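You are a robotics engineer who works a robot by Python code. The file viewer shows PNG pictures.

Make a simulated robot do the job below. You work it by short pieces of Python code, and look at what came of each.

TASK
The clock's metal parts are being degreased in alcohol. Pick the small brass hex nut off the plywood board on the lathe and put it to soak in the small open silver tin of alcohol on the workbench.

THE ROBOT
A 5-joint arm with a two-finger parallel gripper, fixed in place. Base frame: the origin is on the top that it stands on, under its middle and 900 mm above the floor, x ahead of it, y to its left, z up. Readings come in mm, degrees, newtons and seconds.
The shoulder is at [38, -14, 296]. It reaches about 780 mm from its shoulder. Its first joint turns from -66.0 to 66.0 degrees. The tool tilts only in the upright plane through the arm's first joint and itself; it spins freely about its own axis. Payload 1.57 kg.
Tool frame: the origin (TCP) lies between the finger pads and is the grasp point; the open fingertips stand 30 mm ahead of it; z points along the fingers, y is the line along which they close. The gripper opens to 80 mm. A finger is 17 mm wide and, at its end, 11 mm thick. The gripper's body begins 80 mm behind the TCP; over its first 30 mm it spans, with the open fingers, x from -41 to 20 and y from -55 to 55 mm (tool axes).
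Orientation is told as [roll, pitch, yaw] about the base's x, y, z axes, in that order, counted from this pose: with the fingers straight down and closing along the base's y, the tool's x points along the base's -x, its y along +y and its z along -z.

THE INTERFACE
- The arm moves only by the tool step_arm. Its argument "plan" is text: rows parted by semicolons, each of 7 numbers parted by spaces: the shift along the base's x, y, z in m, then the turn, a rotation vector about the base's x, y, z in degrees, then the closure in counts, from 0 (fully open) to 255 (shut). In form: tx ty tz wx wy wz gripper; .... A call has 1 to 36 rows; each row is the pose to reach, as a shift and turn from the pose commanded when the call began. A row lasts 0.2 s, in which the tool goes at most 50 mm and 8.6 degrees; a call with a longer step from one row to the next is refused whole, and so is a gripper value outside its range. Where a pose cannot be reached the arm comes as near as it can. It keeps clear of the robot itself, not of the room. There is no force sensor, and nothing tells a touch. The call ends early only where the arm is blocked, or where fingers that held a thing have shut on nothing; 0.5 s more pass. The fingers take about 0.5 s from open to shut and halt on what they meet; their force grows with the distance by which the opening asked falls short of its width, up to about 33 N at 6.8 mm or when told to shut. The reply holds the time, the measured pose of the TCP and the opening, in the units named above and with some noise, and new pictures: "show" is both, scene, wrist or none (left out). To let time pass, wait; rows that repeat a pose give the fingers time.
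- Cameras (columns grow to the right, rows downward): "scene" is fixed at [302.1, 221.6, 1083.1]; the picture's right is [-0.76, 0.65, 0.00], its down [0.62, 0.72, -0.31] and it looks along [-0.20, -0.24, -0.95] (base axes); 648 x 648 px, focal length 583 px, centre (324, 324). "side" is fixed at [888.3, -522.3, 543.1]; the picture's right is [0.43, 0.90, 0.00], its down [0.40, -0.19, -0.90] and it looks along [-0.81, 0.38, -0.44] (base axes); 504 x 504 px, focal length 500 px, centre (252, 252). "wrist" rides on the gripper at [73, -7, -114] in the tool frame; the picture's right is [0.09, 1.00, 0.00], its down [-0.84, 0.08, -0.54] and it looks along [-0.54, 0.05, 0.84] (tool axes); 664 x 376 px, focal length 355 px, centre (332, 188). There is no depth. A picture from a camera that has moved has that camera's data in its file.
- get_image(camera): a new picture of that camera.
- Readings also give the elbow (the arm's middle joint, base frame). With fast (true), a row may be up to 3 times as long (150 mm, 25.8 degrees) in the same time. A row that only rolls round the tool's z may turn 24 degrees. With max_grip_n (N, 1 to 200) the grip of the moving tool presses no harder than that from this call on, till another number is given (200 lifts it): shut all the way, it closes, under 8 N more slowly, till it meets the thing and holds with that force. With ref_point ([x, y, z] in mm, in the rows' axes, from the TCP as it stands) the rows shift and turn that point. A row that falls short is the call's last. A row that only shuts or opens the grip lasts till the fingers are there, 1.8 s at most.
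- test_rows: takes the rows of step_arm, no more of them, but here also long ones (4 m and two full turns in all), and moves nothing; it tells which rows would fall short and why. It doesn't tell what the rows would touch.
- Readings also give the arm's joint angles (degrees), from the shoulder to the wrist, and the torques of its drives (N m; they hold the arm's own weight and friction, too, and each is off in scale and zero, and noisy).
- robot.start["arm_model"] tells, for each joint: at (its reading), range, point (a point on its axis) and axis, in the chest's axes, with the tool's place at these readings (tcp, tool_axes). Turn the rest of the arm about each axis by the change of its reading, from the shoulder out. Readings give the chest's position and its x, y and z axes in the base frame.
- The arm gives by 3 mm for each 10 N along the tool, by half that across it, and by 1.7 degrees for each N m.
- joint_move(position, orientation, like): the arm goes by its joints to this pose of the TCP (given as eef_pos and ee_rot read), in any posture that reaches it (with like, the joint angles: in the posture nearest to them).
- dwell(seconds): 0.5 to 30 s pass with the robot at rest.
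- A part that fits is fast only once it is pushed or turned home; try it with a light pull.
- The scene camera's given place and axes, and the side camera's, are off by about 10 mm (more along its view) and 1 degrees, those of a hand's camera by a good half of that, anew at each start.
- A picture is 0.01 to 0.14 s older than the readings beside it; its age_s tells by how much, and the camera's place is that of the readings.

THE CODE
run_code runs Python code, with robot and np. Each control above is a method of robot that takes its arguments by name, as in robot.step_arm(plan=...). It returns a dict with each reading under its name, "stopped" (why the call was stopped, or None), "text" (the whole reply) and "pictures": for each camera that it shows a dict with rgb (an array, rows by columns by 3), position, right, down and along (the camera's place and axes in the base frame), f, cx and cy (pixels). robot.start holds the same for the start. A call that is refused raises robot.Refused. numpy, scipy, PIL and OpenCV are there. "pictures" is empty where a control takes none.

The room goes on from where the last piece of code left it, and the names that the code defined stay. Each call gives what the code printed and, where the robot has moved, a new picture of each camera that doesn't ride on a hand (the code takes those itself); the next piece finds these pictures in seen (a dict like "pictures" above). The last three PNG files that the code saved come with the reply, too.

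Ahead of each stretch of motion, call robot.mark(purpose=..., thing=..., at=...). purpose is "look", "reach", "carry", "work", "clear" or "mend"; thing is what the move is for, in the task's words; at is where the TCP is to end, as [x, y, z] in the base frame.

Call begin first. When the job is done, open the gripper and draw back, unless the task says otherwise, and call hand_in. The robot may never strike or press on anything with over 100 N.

Request:
begin()

```text
The code runs in /workdir/runs/start0.
t: 0.0
eef_pos: [362.6, -129.9, 341.3]
ee_rot: [-0.1, 0.0, 0.1]
finger_gap: 80.2
joint angles: [19.7, 4.1, 0.0, 89.4, 0.0, 86.5, -19.7]
joint torques: [0.08, -5.6, -0.38, -3.7, -0.01, -0.02, -0.01]
elbow: [76.0, -28.6, 551.2]
chest position: [1.0, -0.7, 296.2]
chest axes: [[1.0, -0.0002, 0.0], [0.0002, 1.0, 0.0], [0.0, 0.0, 1.0]]
at 0 s; pictures: scene, side
```

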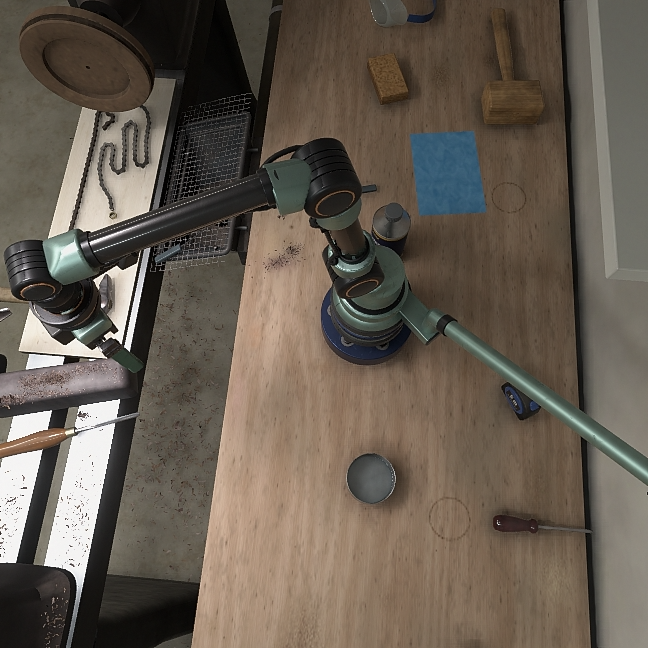

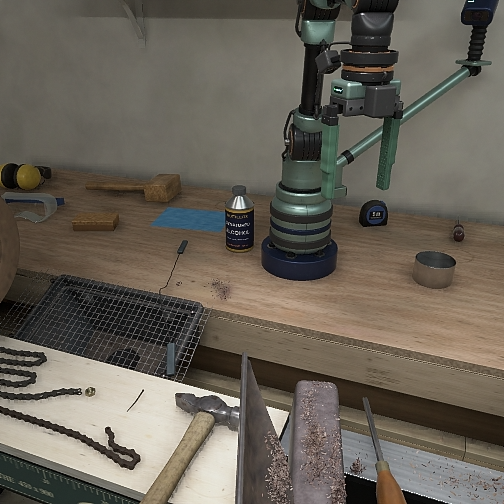

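```python
from PIL import Image
import cv2
s=robot.start
print({k:v for k,v in s.items() if k not in('pictures',)})
for k,p in s['pictures'].items():
    print(k,{a:b for a,b in p.items() if a!='rgb'})
def crop(p,box,sc,name):
    im=Image.fromarray(p['rgb']).crop(box); im=im.resize((im.width*sc,im.height*sc),Image.BICUBIC); im.save(name)
P=s['pictures']
crop(P['scene'],(70,170,160,260),10,'a.png')
crop(P['side'],(50,350,150,450),9,'b.png')
w=robot.get_image(camera='wrist')
print({a:b for a,b in w['pictures']['wrist'].items() if a!='rgb'})
crop(w['pictures']['wrist'],(0,0,664,376),2,'c.png')
```

```text
{'stopped': None, 'text': 't: 0.0\neef_pos: [362.6, -129.9, 341.3]\nee_rot: [-0.1, 0.0, 0.1]\nfinger_gap: 80.2\njoint angles: [19.7, 4.1, 0.0, 89.4, 0.0, 86.5, -19.7]\njoint torques: [0.08, -5.6, -0.38, -3.7, -0.01, -0.02, -0.01]\nelbow: [76.0, -28.6, 551.2]\nchest position: [1.0, -0.7, 296.2]\nchest axes: [[1.0, -0.0002, 0.0], [0.0002, 1.0, 0.0], [0.0, 0.0, 1.0]]', 't': 0.0, 'eef_pos': [362.6, -129.9, 341.3], 'ee_rot': [-0.1, 0.0, 0.1], 'finger_gap': 80.2, 'joint angles': [19.7, 4.1, 0.0, 89.4, 0.0, 86.5, -19.7], 'joint torques': [0.08, -5.6, -0.38, -3.7, -0.01, -0.02, -0.01], 'elbow': [76.0, -28.6, 551.2], 'chest position': [1.0, -0.7, 296.2], 'chest axes': [[1.0, -0.0002, 0.0], [0.0002, 1.0, 0.0], [0.0, 0.0, 1.0]], 'arm_model': {'at': [19.73, 4.14, 0.0, 89.37, 0.0, 86.48, -19.7], 'range': [[-64.0, 64.0], [-84.0, 118.0], [0.0, 0.0], [2.0, 147.0], [0.0, 0.0], [-107.0, 124.0], [-172.0, 172.0]], 'point': [[0.0, 0.0, -106.0], [37.7, -13.5, 0.0], [42.9, -15.4, 77.1], [77.6, -27.8, 255.2], [169.9, -60.9, 273.1], [363.1, -130.2, 260.5], [363.1, -130.2, 200.5]], 'axis': [[0.0, 0.0, -1.0], [0.3376, 0.9413, 0.0], [0.0, 0.0, 0.0], [0.3376, 0.9413, 0.0], [0.0, 0.0, 0.0], [0.3376,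 0.9413, 0.0], [0.0001, 0.0, -1.0]], 'slides': [False, False, False, False, False, False, False], 'tcp': [363.1, -130.2, 45.5], 'tool_axes': [[-1.0, 0.0006, -0.0001], [0.0006, 1.0, 0.0], [0.0001, 0.0, -1.0]]}}
scene {'position': array([ 302.1,  221.6, 1083.1]), 'right': array([-0.7575,  0.6529,  0.    ]), 'down': array([ 0.6199,  0.7192, -0.3139]), 'along': array([-0.205 , -0.2378, -0.9494]), 'f': 583.4, 'cx': 324.0, 'cy': 324.0, 'age_s': 0.03}
wrist {'position': array([ 290.7, -136.8,  455.8]), 'right': array([-9.140e-02,  9.958e-01,  1.000e-04]), 'down': array([0.8368, 0.0768, 0.5421]), 'along': array([ 0.5399,  0.0498, -0.8403]), 'f': 354.7, 'cx': 332.0, 'cy': 188.0, 'age_s': 0.016}
side {'position': array([ 888.3, -522.3,  543.1]), 'right': array([0.4295, 0.9031, 0.    ]), 'down': array([ 0.4009, -0.1907, -0.8961]), 'along': array([-0.8092,  0.3849, -0.4439]), 'f': 500.2, 'cx': 252.0, 'cy': 252.0, 'age_s': 0.044}
{'position': array([ 290.7, -136.8,  455.8]), 'right': array([-9.140e-02,  9.958e-01,  1.000e-04]), 'down': array([0.8368, 0.0768, 0.5421]), 'along': array([ 0.5399,  0.0498, -0.8403]), 'f': 354.7, 'cx': 332.0, 'cy': 188.0, 'age_s': 0.016}
at 0 s; pictures: a.png, b.png, c.png
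```

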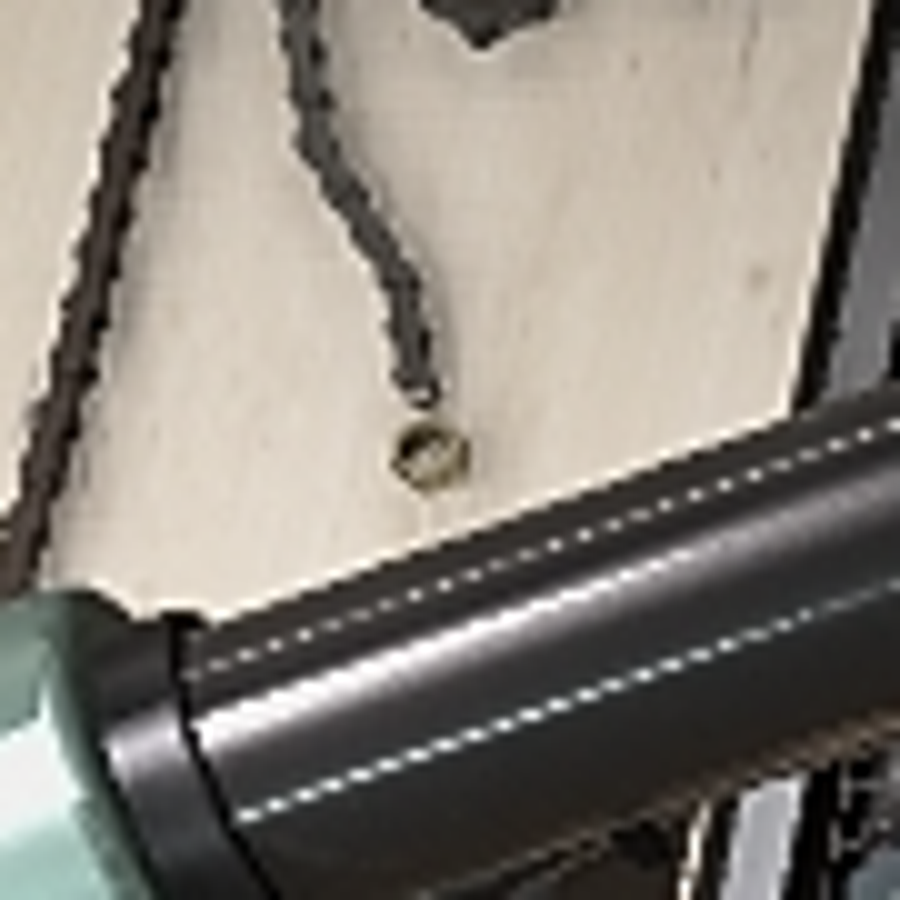

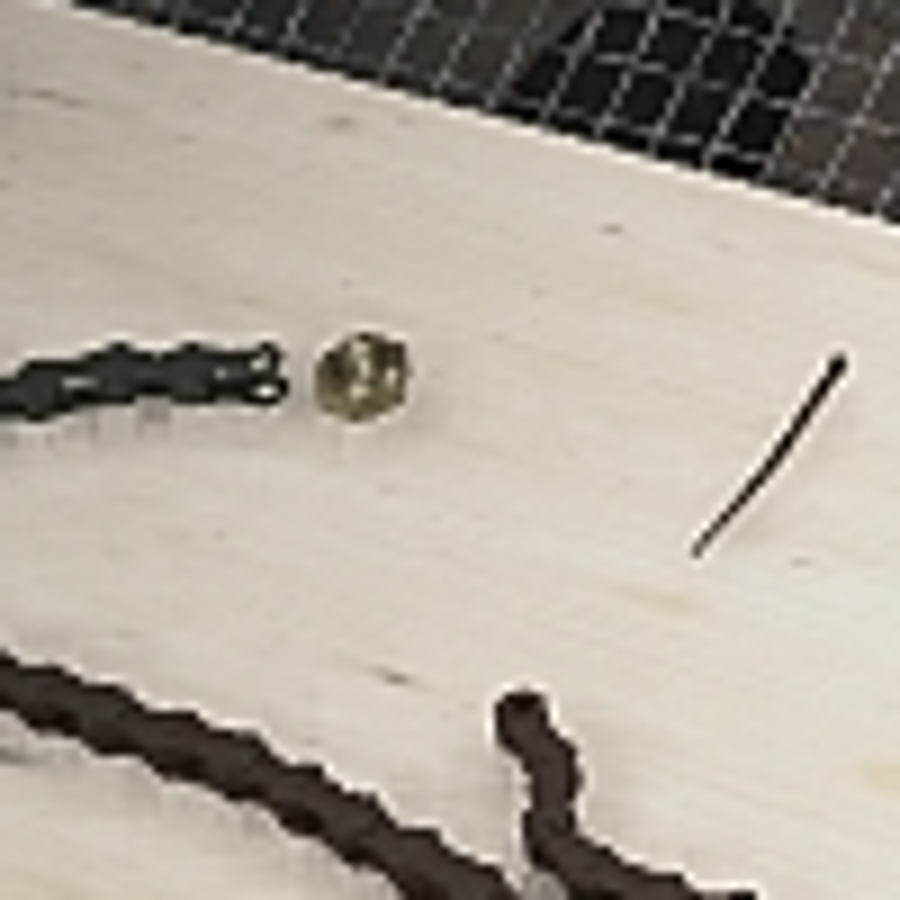

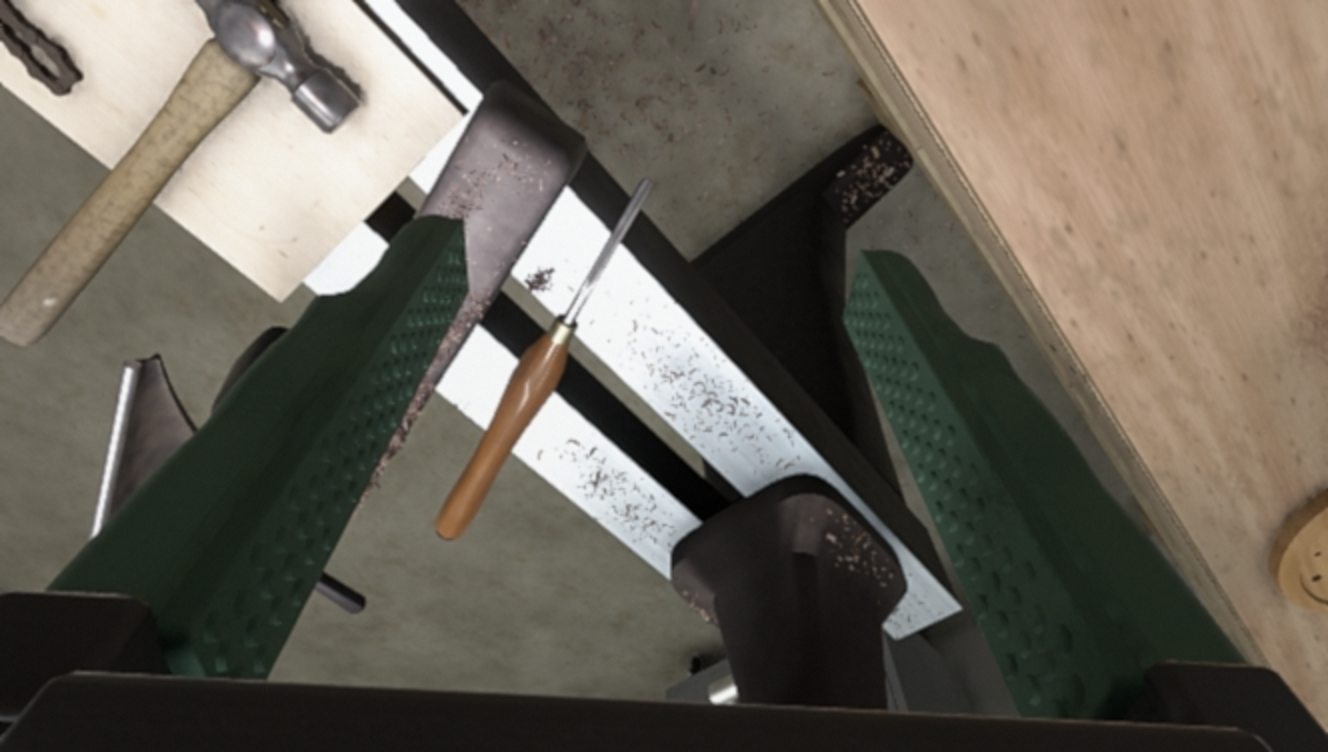

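```python
def ray(p,u,v):
    d=np.array(p['along'])+np.array(p['right'])*(u-p['cx'])/p['f']+np.array(p['down'])*(v-p['cy'])/p['f']
    return np.array(p['position'],float),d/np.linalg.norm(d)
def tri(*rs):
    A=np.zeros((3,3));b=np.zeros(3)
    for o,d in rs:
        M=np.eye(3)-np.outer(d,d);A+=M;b+=M@o
    x=np.linalg.solve(A,b)
    return x,[float(np.linalg.norm(np.cross(x-o,d))) for o,d in rs]
def onz(p,u,v,z):
    o,d=ray(p,u,v);return o+d*(z-o[2])/d[2]
def proj(p,x):
    r=np.array(x)-p['position'];z=r@p['along']
    return np.array([p['cx']+p['f']*(r@p['right'])/z,p['cy']+p['f']*(r@p['down'])/z])
np.set_printoptions(precision=1,suppress=True)
S,D,W0=P['scene'],P['side'],P['wrist']
print('nut',tri(ray(S,113.1,215.7),ray(D,90.3,391.9)))
print('chain end',tri(ray(S,112,209.5),ray(D,80.5,391.5)))
print('tin',tri(ray(S,371,478),ray(D,435,259)))
print('cap',tri(ray(S,394,212),ray(D,239,187)))
crop(S,(330,440,420,530),10,'a.png')
crop(D,(390,225,480,315),10,'b.png')
crop(D,(0,250,252,504),4,'c.png')
```

```text
nut (array([ 250. , -496.9,   18.7]), [6.500580084945932, 6.50058008494588])
chain end (array([ 243.5, -510.1,   19.1]), [6.294493684729708, 6.294493684729611])
tin (array([203.2, 228.2,  61.3]), [3.173333413535123, 3.1733334135351323])
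cap (array([-121.4,  -80.2,  167.6]), [5.156785325469032, 5.156785325469001])
at 0 s; pictures: a.png, b.png, c.png
```

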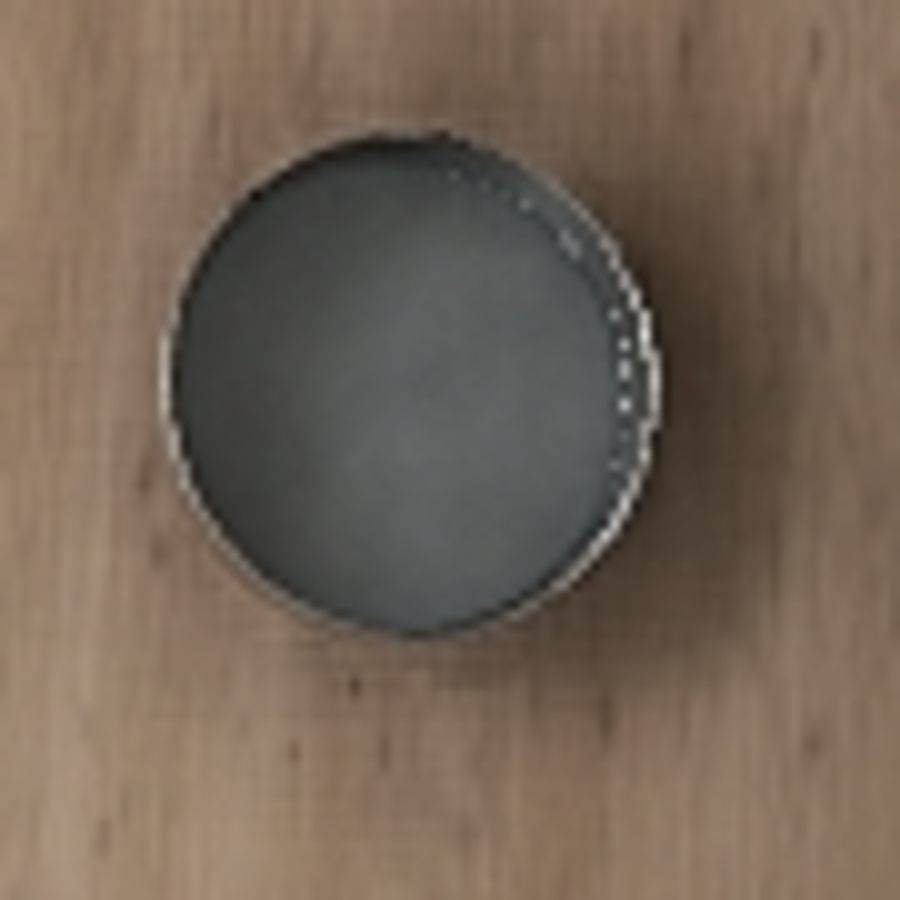

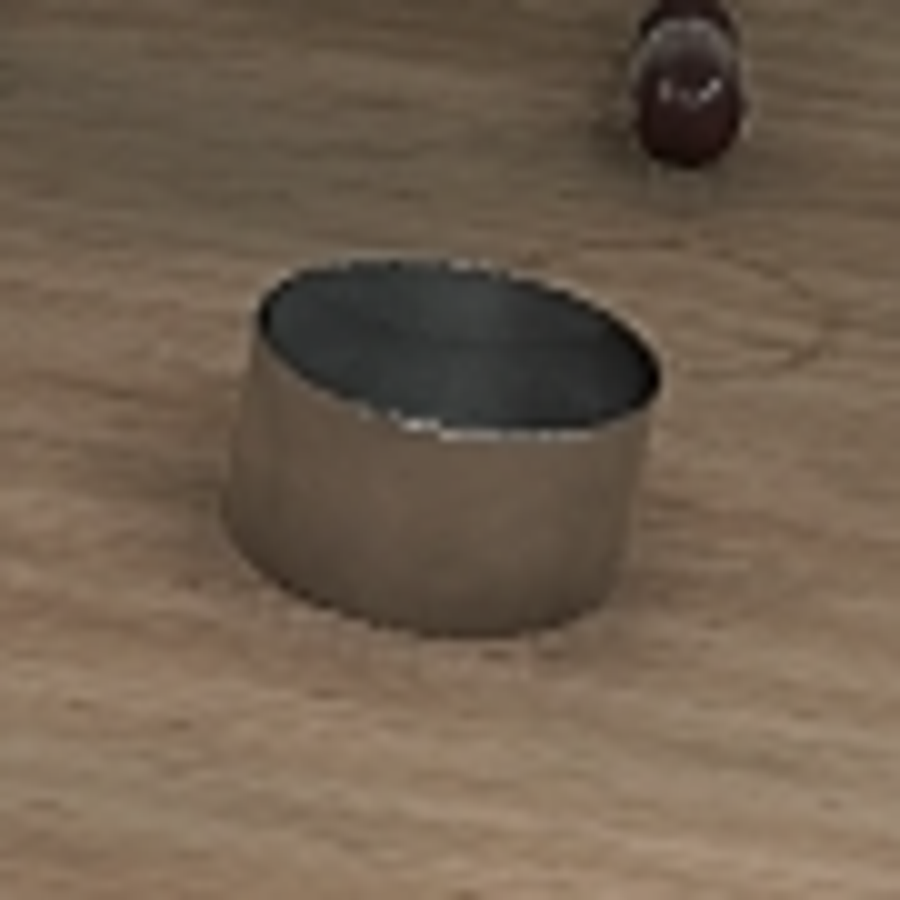

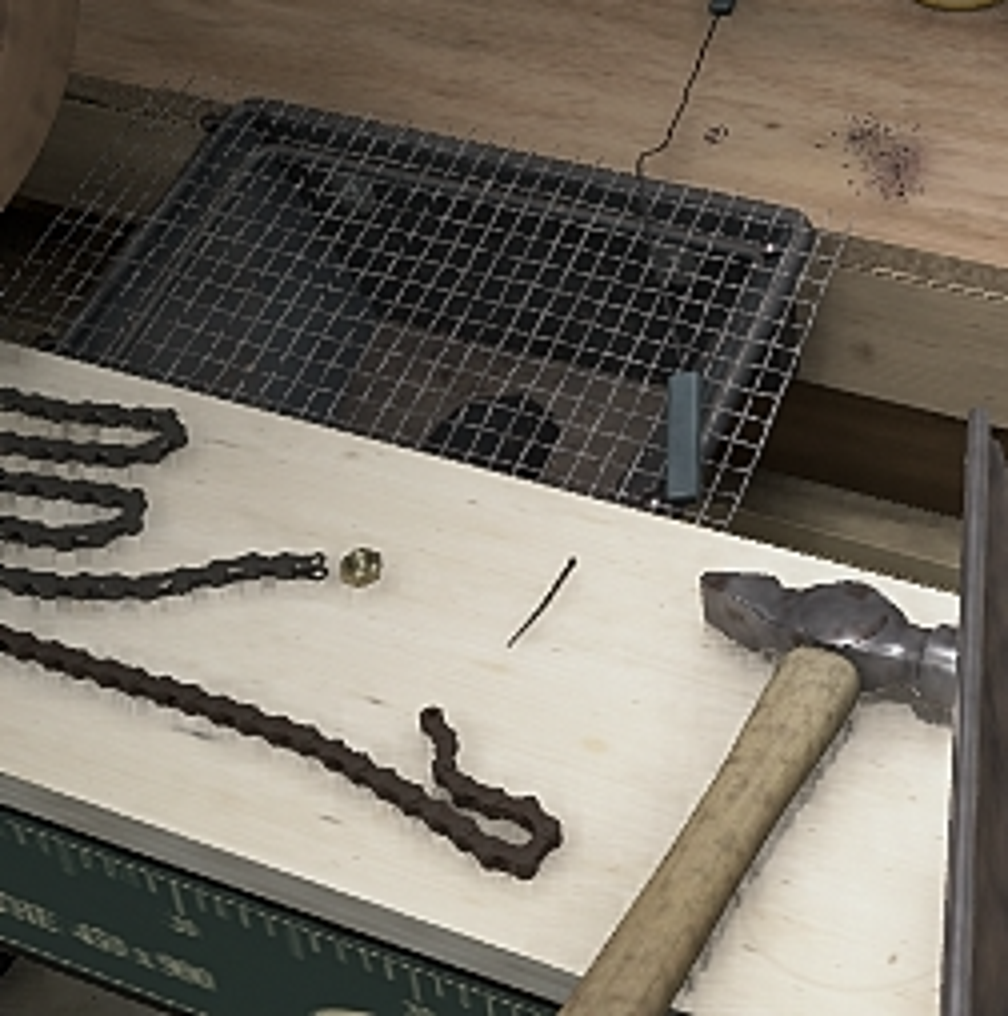

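```python
print('rest top',tri(ray(D,244.5,354),ray(W0,66,182)))
print('chisel tip',tri(ray(S,137,414),ray(D,365,398),ray(W0,323,90)))
print('ferrule',tri(ray(S,70,432),ray(D,382,466),ray(W0,281.5,166)))
print('chain loop',tri(ray(D,135,464),ray(W0,35,42)))
print('board corner',tri(ray(S,19,350),ray(W0,140.5,150.5)))
for z in (150,200,250): print('disc',onz(S,87,66,z),onz(S,140,105,z),onz(S,22,50,z), proj(D,onz(S,145,95,z)))
from scipy.spatial.transform import Rotation as R
cur=np.array([363.1,-130.2,341.5])
for tgt,yaw in [([250,-497,160],-110),([250,-497,45],-110),([240,-505,45],-110),([230,-510,45],-110),([203,228,70],0)]:
    d=(np.array(tgt)-cur)/1000
    print(robot.test_rows(plan=f"{d[0]} {d[1]} {d[2]} 0 0 {yaw} 150")['text'])
crop(D,(290,0,450,220),5,'a.png')
crop(S,(0,0,220,380),3,'b.png')
```

```text
rest top (array([ 475.4, -343. ,  196. ]), [7.442404513601476, 7.442404513601488])
chisel tip (array([ 439.7, -132.5,   16.7]), [6.839585654801839, 9.117387021723431, 10.925085856762633])
ferrule (array([ 551.4, -185.2,   16.4]), [6.057339075339559, 5.582219016404315, 7.600298613305962])
chain loop (array([ 406.8, -467.7,   14.5]), [7.291044296759854, 7.291044296759698])
board corner (array([ 548.9, -394.3,   -5.8]), [2.1527714454372635, 2.1527714454373914])
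disc [ 104.8 -723.6  150. ] [  79.  -579.2  150. ] [ 181.1 -841.3  150. ] [ -4.1 272. ]
disc [ 115.3 -672.9  200. ] [  91.  -536.3  200. ] [ 187.6 -784.4  200. ] [ 18.8 242.6]
disc [ 125.9 -622.3  250. ] [ 102.9 -493.4  250. ] [ 194.  -727.4  250. ] [ 42.7 212. ]
every row is in reach
every row is in reach
would fall short: row 1 (row 1: joint 1 at its end (1 is at the shoulder); short by 16.0 mm and 3.0 degrees; no clear posture reaches the last pose from here)
would fall short: row 1 (row 1: joint 1 at its end (1 is at the shoulder); short by 35.0 mm and 7.0 degrees; no clear posture reaches the last pose from here)
every row is in reach
at 0 s; pictures: scene, side, a.png, b.png
```

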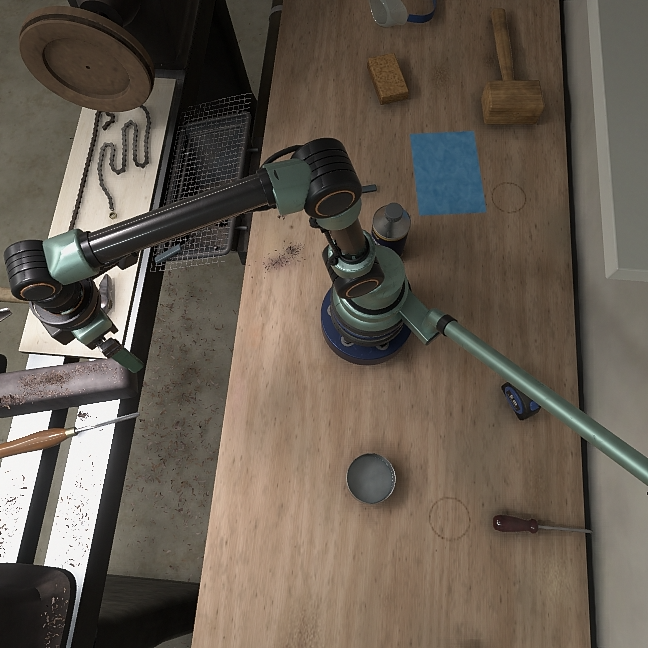

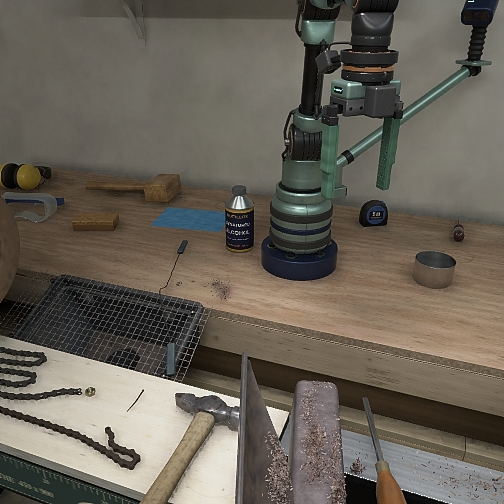

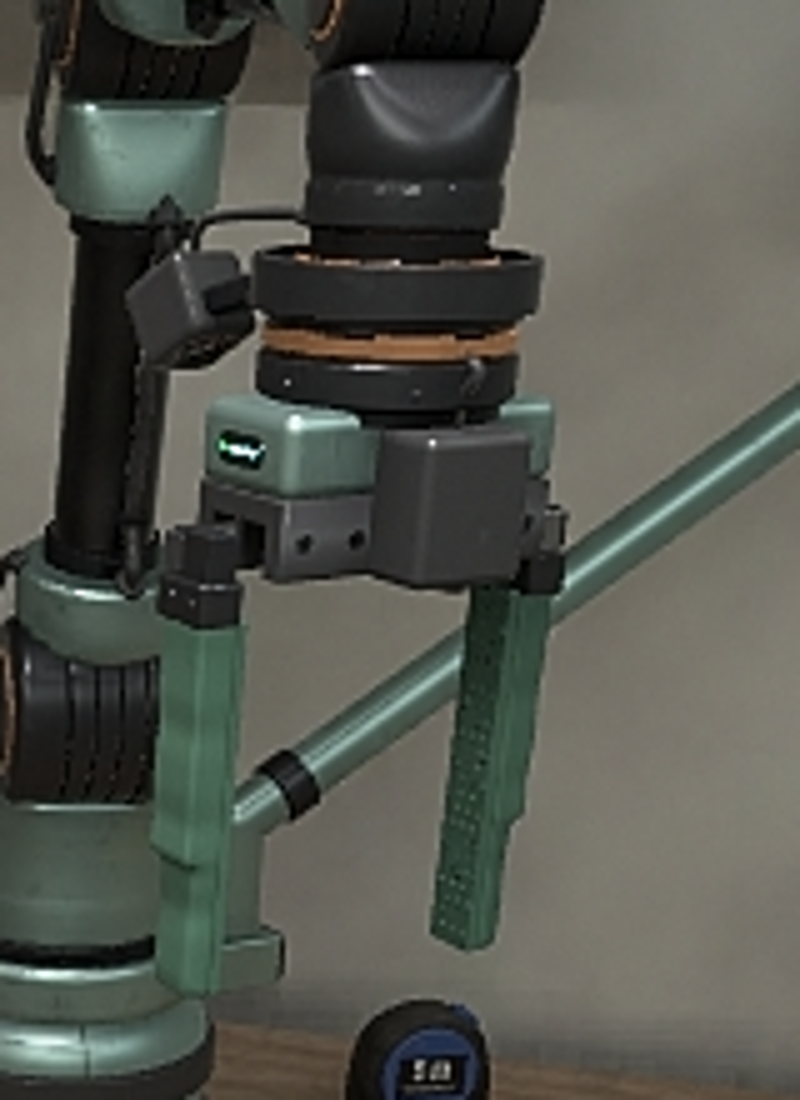

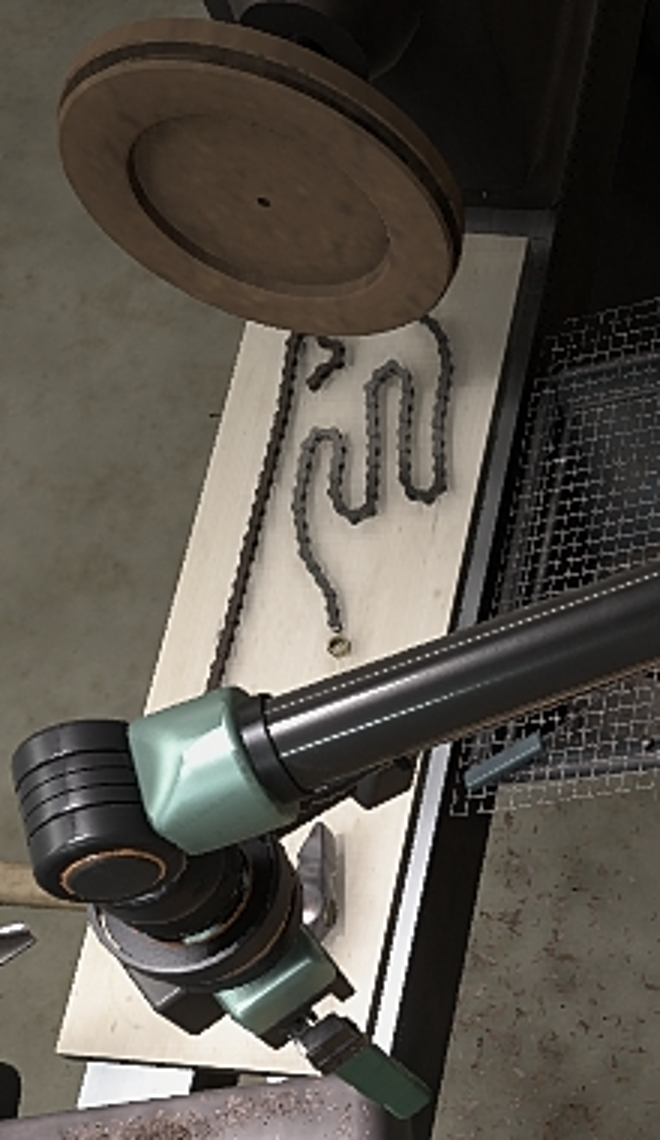

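```python
cmd=np.array([362.9,-130.1,341.4]); cyaw=0.0; cg=0
def ease(n,a=0.25):
    t=np.linspace(0,1,2001); v=np.minimum(1,np.minimum(t,1-t)/a); s=np.cumsum(v); s/=s[-1]
    return np.interp(np.arange(1,n+1)/n,t,s)
def counts(gap): return int(round(255*(1-gap/80)))
log=[]
def send(pts,yaws,gs,**kw):
    global cmd,cyaw,cg
    plan='; '.join("%.5f %.5f %.5f 0 0 %.3f %d"%(*((np.array(p)-cmd)/1000),y-cyaw,round(g)) for p,y,g in zip(pts,yaws,gs))
    t=robot.test_rows(plan=plan)['text']
    if 'every row is in reach' not in t:
        print(t); return None
    r=robot.step_arm(plan=plan,**kw)
    cmd=np.array(pts[-1],float);cyaw=yaws[-1];cg=gs[-1]
    print(r['stopped'],r['text']);log.append(r);return r
def go(tgt,yaw,g,n,**kw):
    s=ease(n);tgt=np.array(tgt,float)
    return send([cmd+(tgt-cmd)*k for k in s],[cyaw+(yaw-cyaw)*k for k in s],[cg+(g-cg)*k for k in s],**kw)
robot.mark(purpose='reach',thing='small brass hex nut',at=[255,-490,150])
r=go([255,-490,150],-108,counts(36),18)
w1=robot.get_image(camera='wrist');W1=w1['pictures']['wrist'];print(w1['text'],{a:b for a,b in W1.items() if a!='rgb'})
crop(W1,(0,0,664,376),2,'c.png')
```

```text
None t: 4.0
eef_pos: [253.7, -489.6, 150.3]
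ee_rot: [-0.1, 0.0, -108.1]
finger_gap: 36.1
joint angles: [62.5, 52.0, 0.0, 56.1, 0.0, 72.0, 45.7]
joint torques: [0.36, -10.08, -0.27, -3.7, -0.06, -0.05, 0.05]
elbow: [120.3, -225.5, 437.0]
joints allow a turn about the tool's z of: [120.0, -210.0]
chest position: [1.0, -0.7, 296.2]
chest axes: [[1.0, 0.0, 0.0], [0.0, 1.0, 0.0], [0.0, 0.0, 1.0]]
taken {'position': array([ 272.9, -418.5,  263.9]), 'right': array([ 1. , -0.2, -0. ]), 'down': array([-0.2, -0.8,  0.5]), 'along': array([-0.1, -0.5, -0.8]), 'f': 354.7, 'cx': 332.0, 'cy': 188.0, 'age_s': 0.015}
at 4 s; pictures: scene, side, c.png
```

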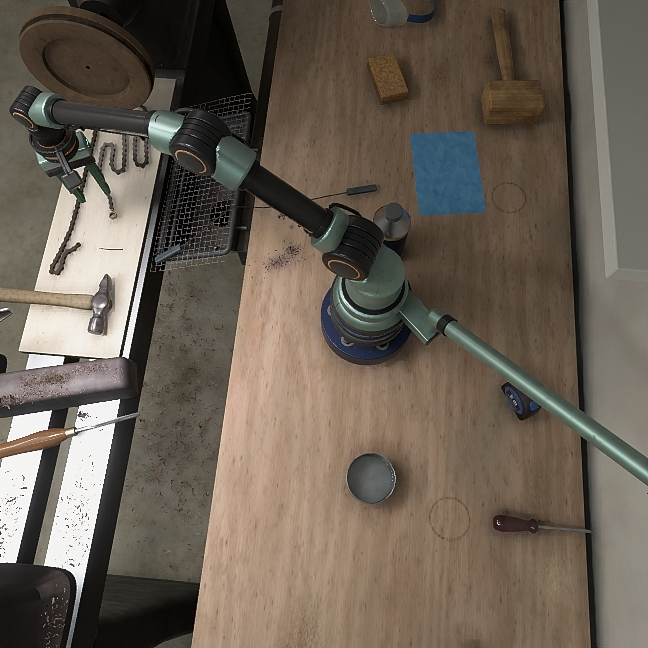

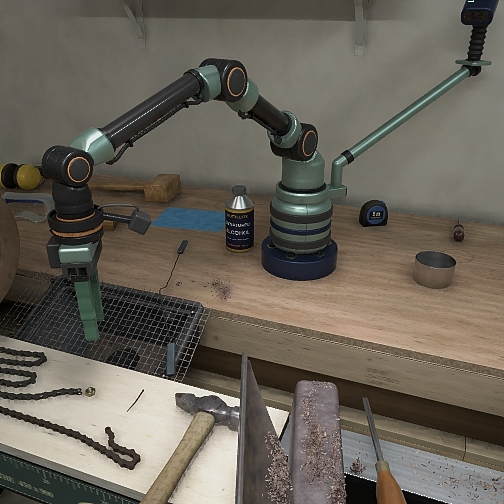

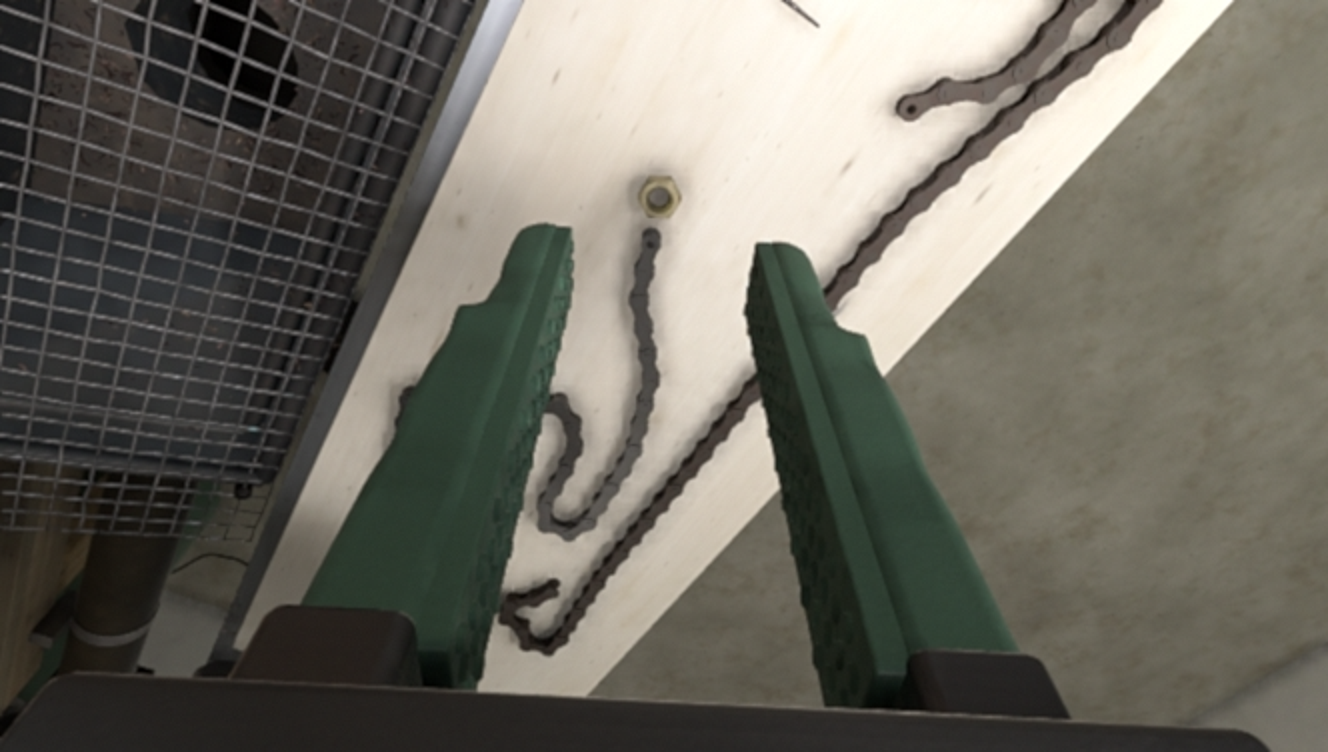

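```python
def avg(cam,n=6):
    ps=[robot.get_image(camera=cam)['pictures'][cam] for _ in range(n)]
    p=dict(ps[0]);p['rgb']=np.mean([q['rgb'] for q in ps],0).round().astype(np.uint8)
    for k in('position','right','down','along'): p[k]=np.mean([q[k] for q in ps],0)
    return p
from PIL import ImageDraw
def gcrop(p,box,sc,name,step=10,pts=()):
    im=Image.fromarray(p['rgb']).crop(box); im=im.resize((im.width*sc,im.height*sc),Image.BICUBIC)
    d=ImageDraw.Draw(im)
    for u in range(-(-box[0]//step)*step,box[2],step):
        x=(u-box[0])*sc; d.line([x,0,x,8],fill='red'); d.text((x+2,8),str(u),fill='red')
        for v in range(-(-box[1]//step)*step,box[3],step):
            y=(v-box[1])*sc; d.point([(x,y),(x+1,y),(x,y+1),(x+1,y+1)],fill='red')
    for v in range(-(-box[1]//step)*step,box[3],step):
        y=(v-box[1])*sc; d.line([0,y,8,y],fill='red'); d.text((10,y-5),str(v),fill='red')
    for u,v in pts:
        x=(u-box[0])*sc;y=(v-box[1])*sc;d.ellipse([x-3,y-3,x+3,y+3],outline='cyan')
    im.save(name)
W1=avg('wrist');S1=avg('scene');D1=avg('side')
def tips(tcp,yaw,gap):
    Rm=R.from_euler('z',yaw,degrees=True).as_matrix()@np.diag([-1,1,-1])
    return [np.array(tcp)+Rm@np.array([x,s*gap/2,30]) for s in(-1,1) for x in (8.5,-8.5)]
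T1=tips([253.7,-489.6,150.2],-108.1,36.1)
gcrop(W1,(250,70,410,170),8,'a.png',pts=[proj(W1,t) for t in T1])
gcrop(D1,(60,300,160,440),8,'b.png',pts=[proj(D1,t) for t in T1])
gcrop(S1,(40,170,140,290),8,'c.png',pts=[proj(S1,t) for t in T1])
print([proj(W1,t) for t in T1])
print(tri(ray(W1,330,98.5),ray(D1,90.3,391.9)),tri(ray(W1,330,98.5),ray(S1,113.1,215.7)))
```

```text
[array([286.5, 132.3]), array([285.8, 166.2]), array([368.3, 139.2]), array([363. , 172.3])]
(array([ 254. , -495.4,   18. ]), [3.4267606993672937, 3.4267606993672874]) (array([ 250.7, -494.9,   31. ]), [3.1951585337244865, 3.1951585337245616])
at 4 s; pictures: a.png, b.png, c.png
```

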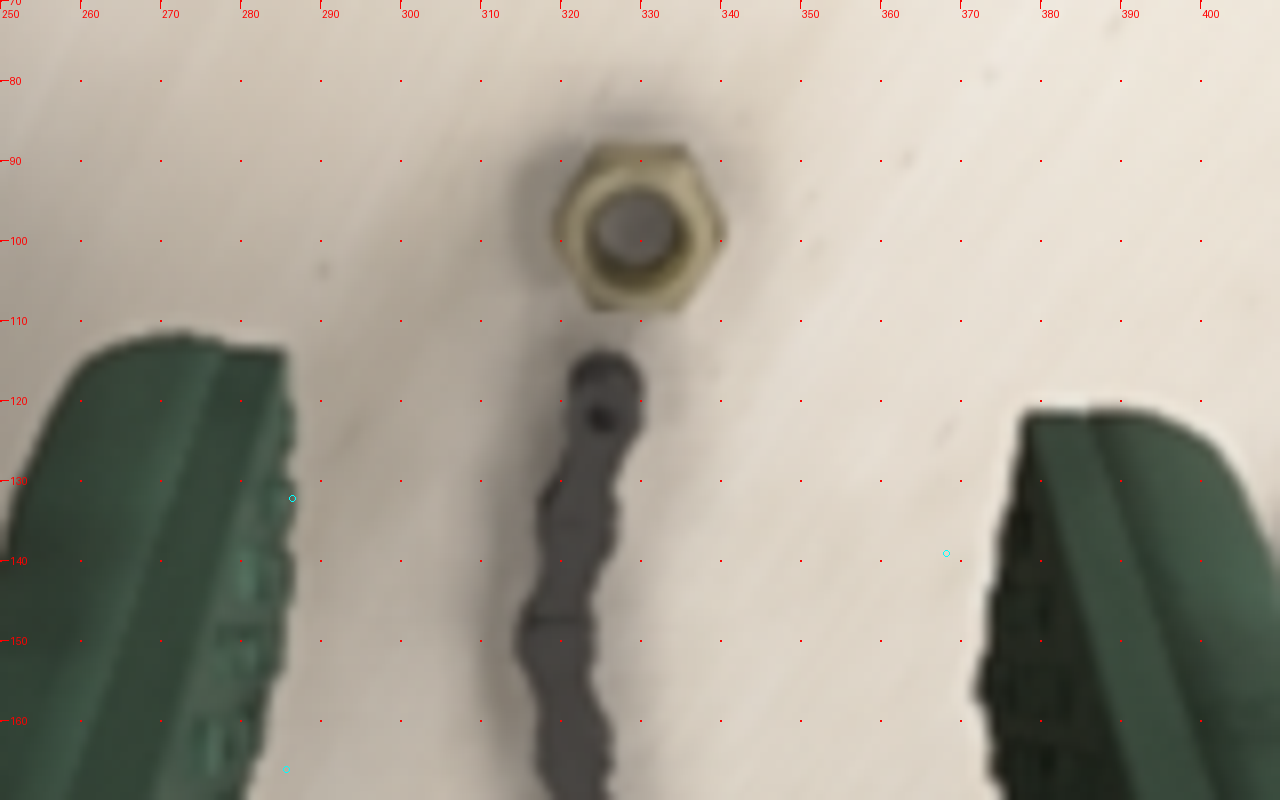

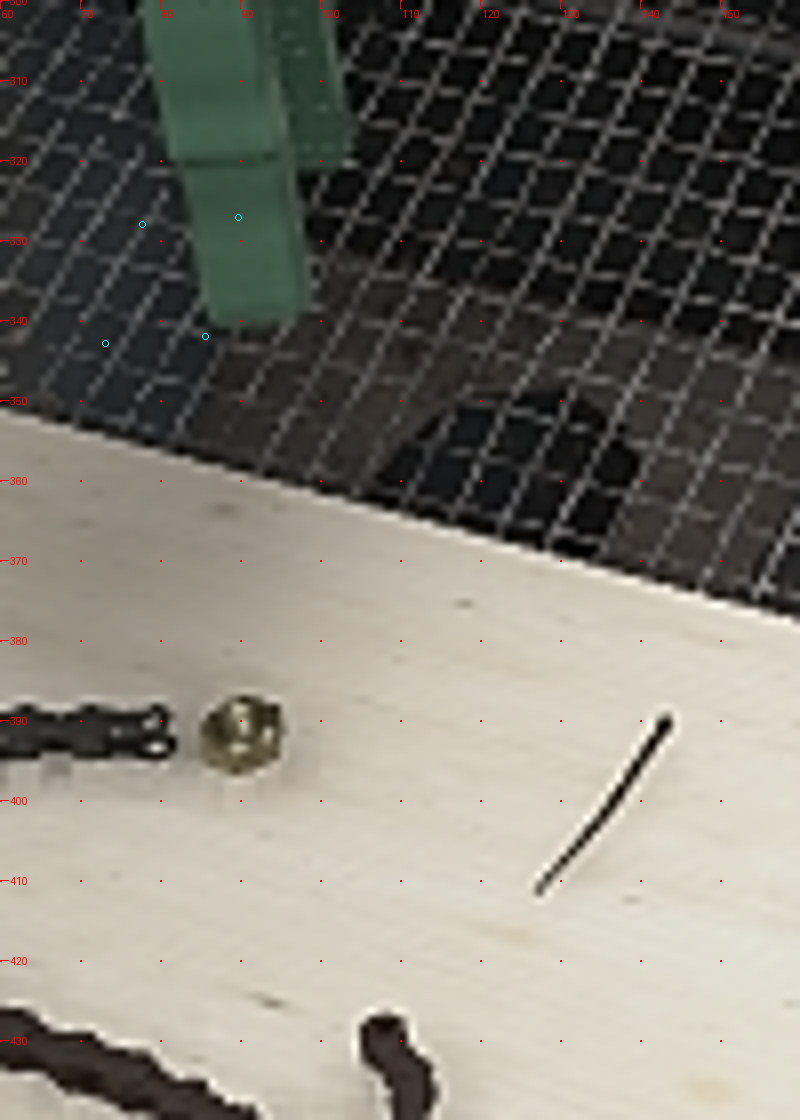

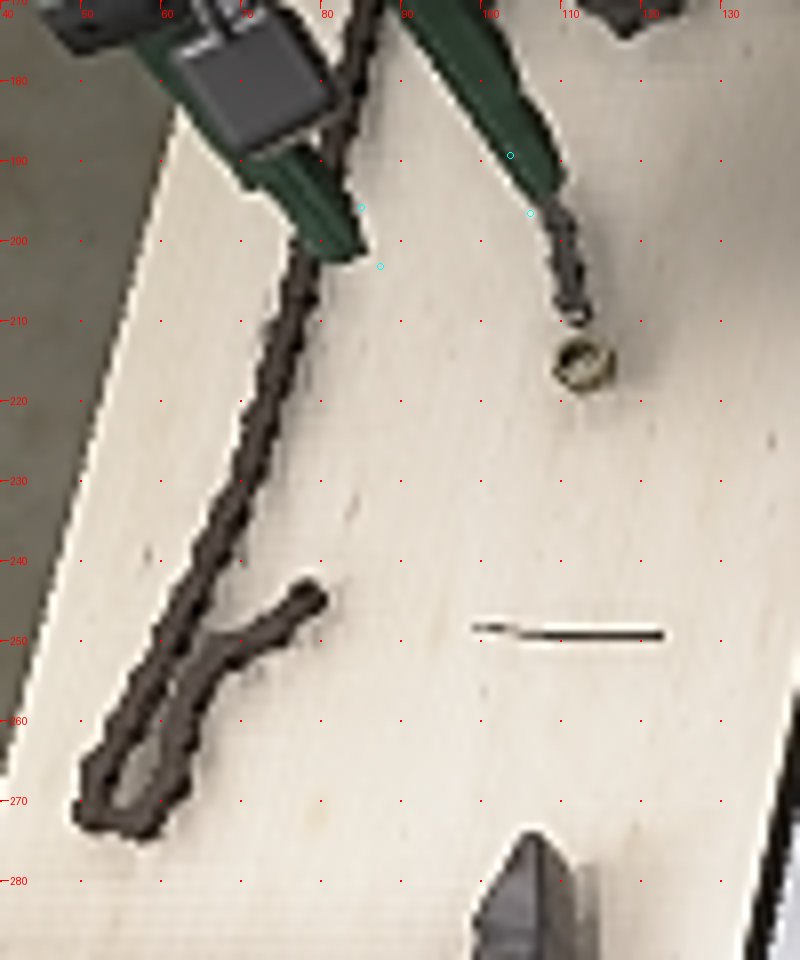

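```python
gcrop(W0,(190,70,470,190),5,'a.png')
gcrop(D,(310,160,410,210),12,'b.png')
gcrop(W1,(200,0,620,130),4,'c.png',step=20)
```

```text
at 4 s; pictures: a.png, b.png, c.png
```

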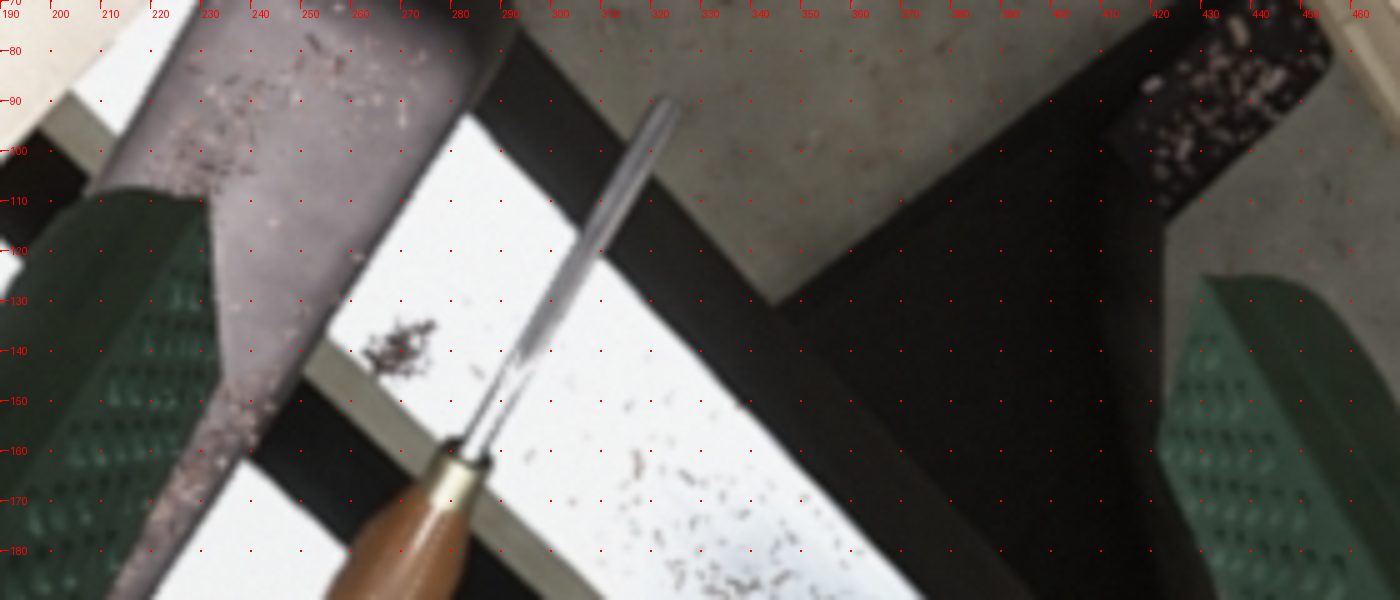

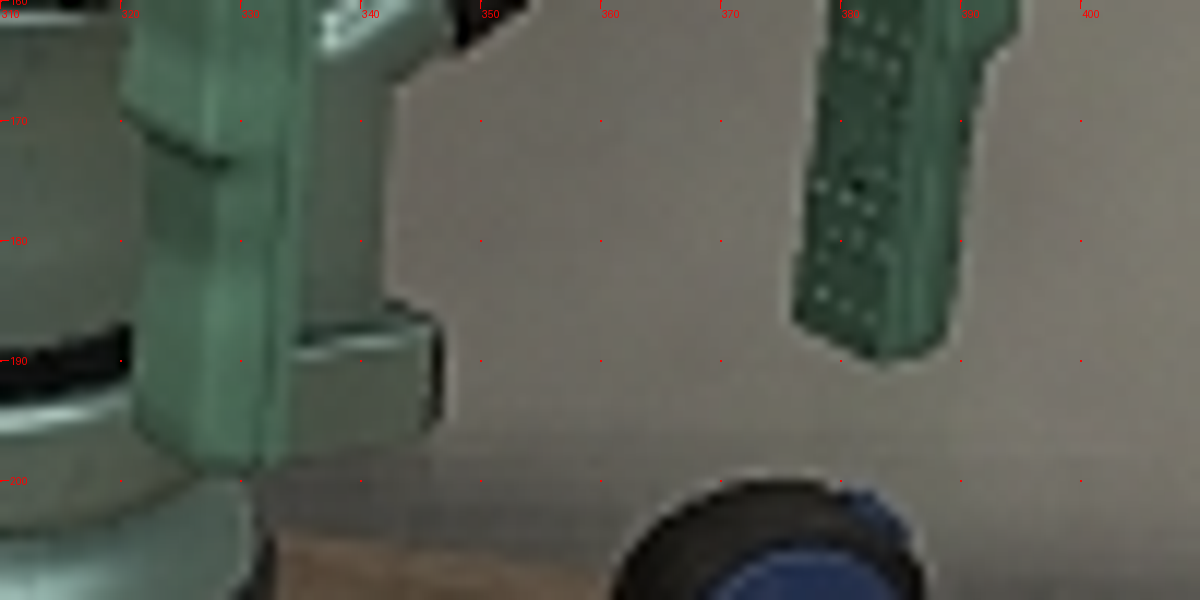

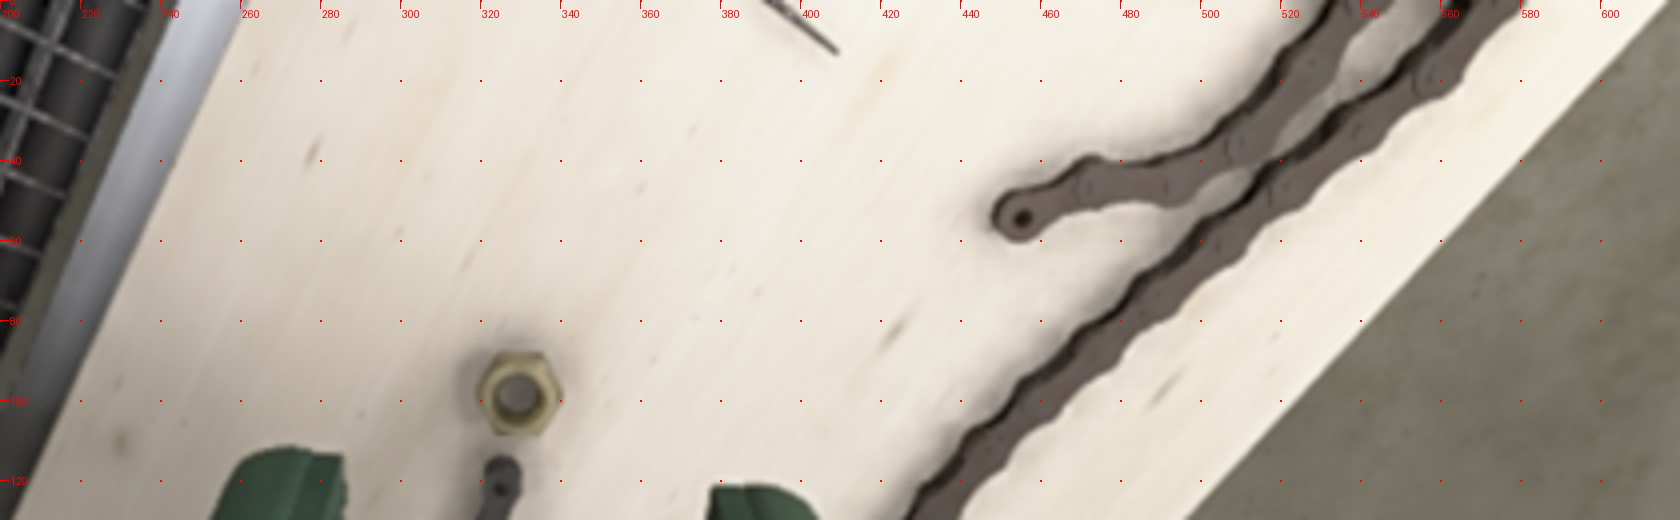

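```python
gcrop(W0,(0,0,340,280),4,'a.png',step=20)
gcrop(D1,(90,340,410,504),5,'b.png',step=20)
gcrop(S1,(0,230,170,470),5,'c.png',step=20)
```

```text
at 4 s; pictures: a.png, b.png, c.png
```

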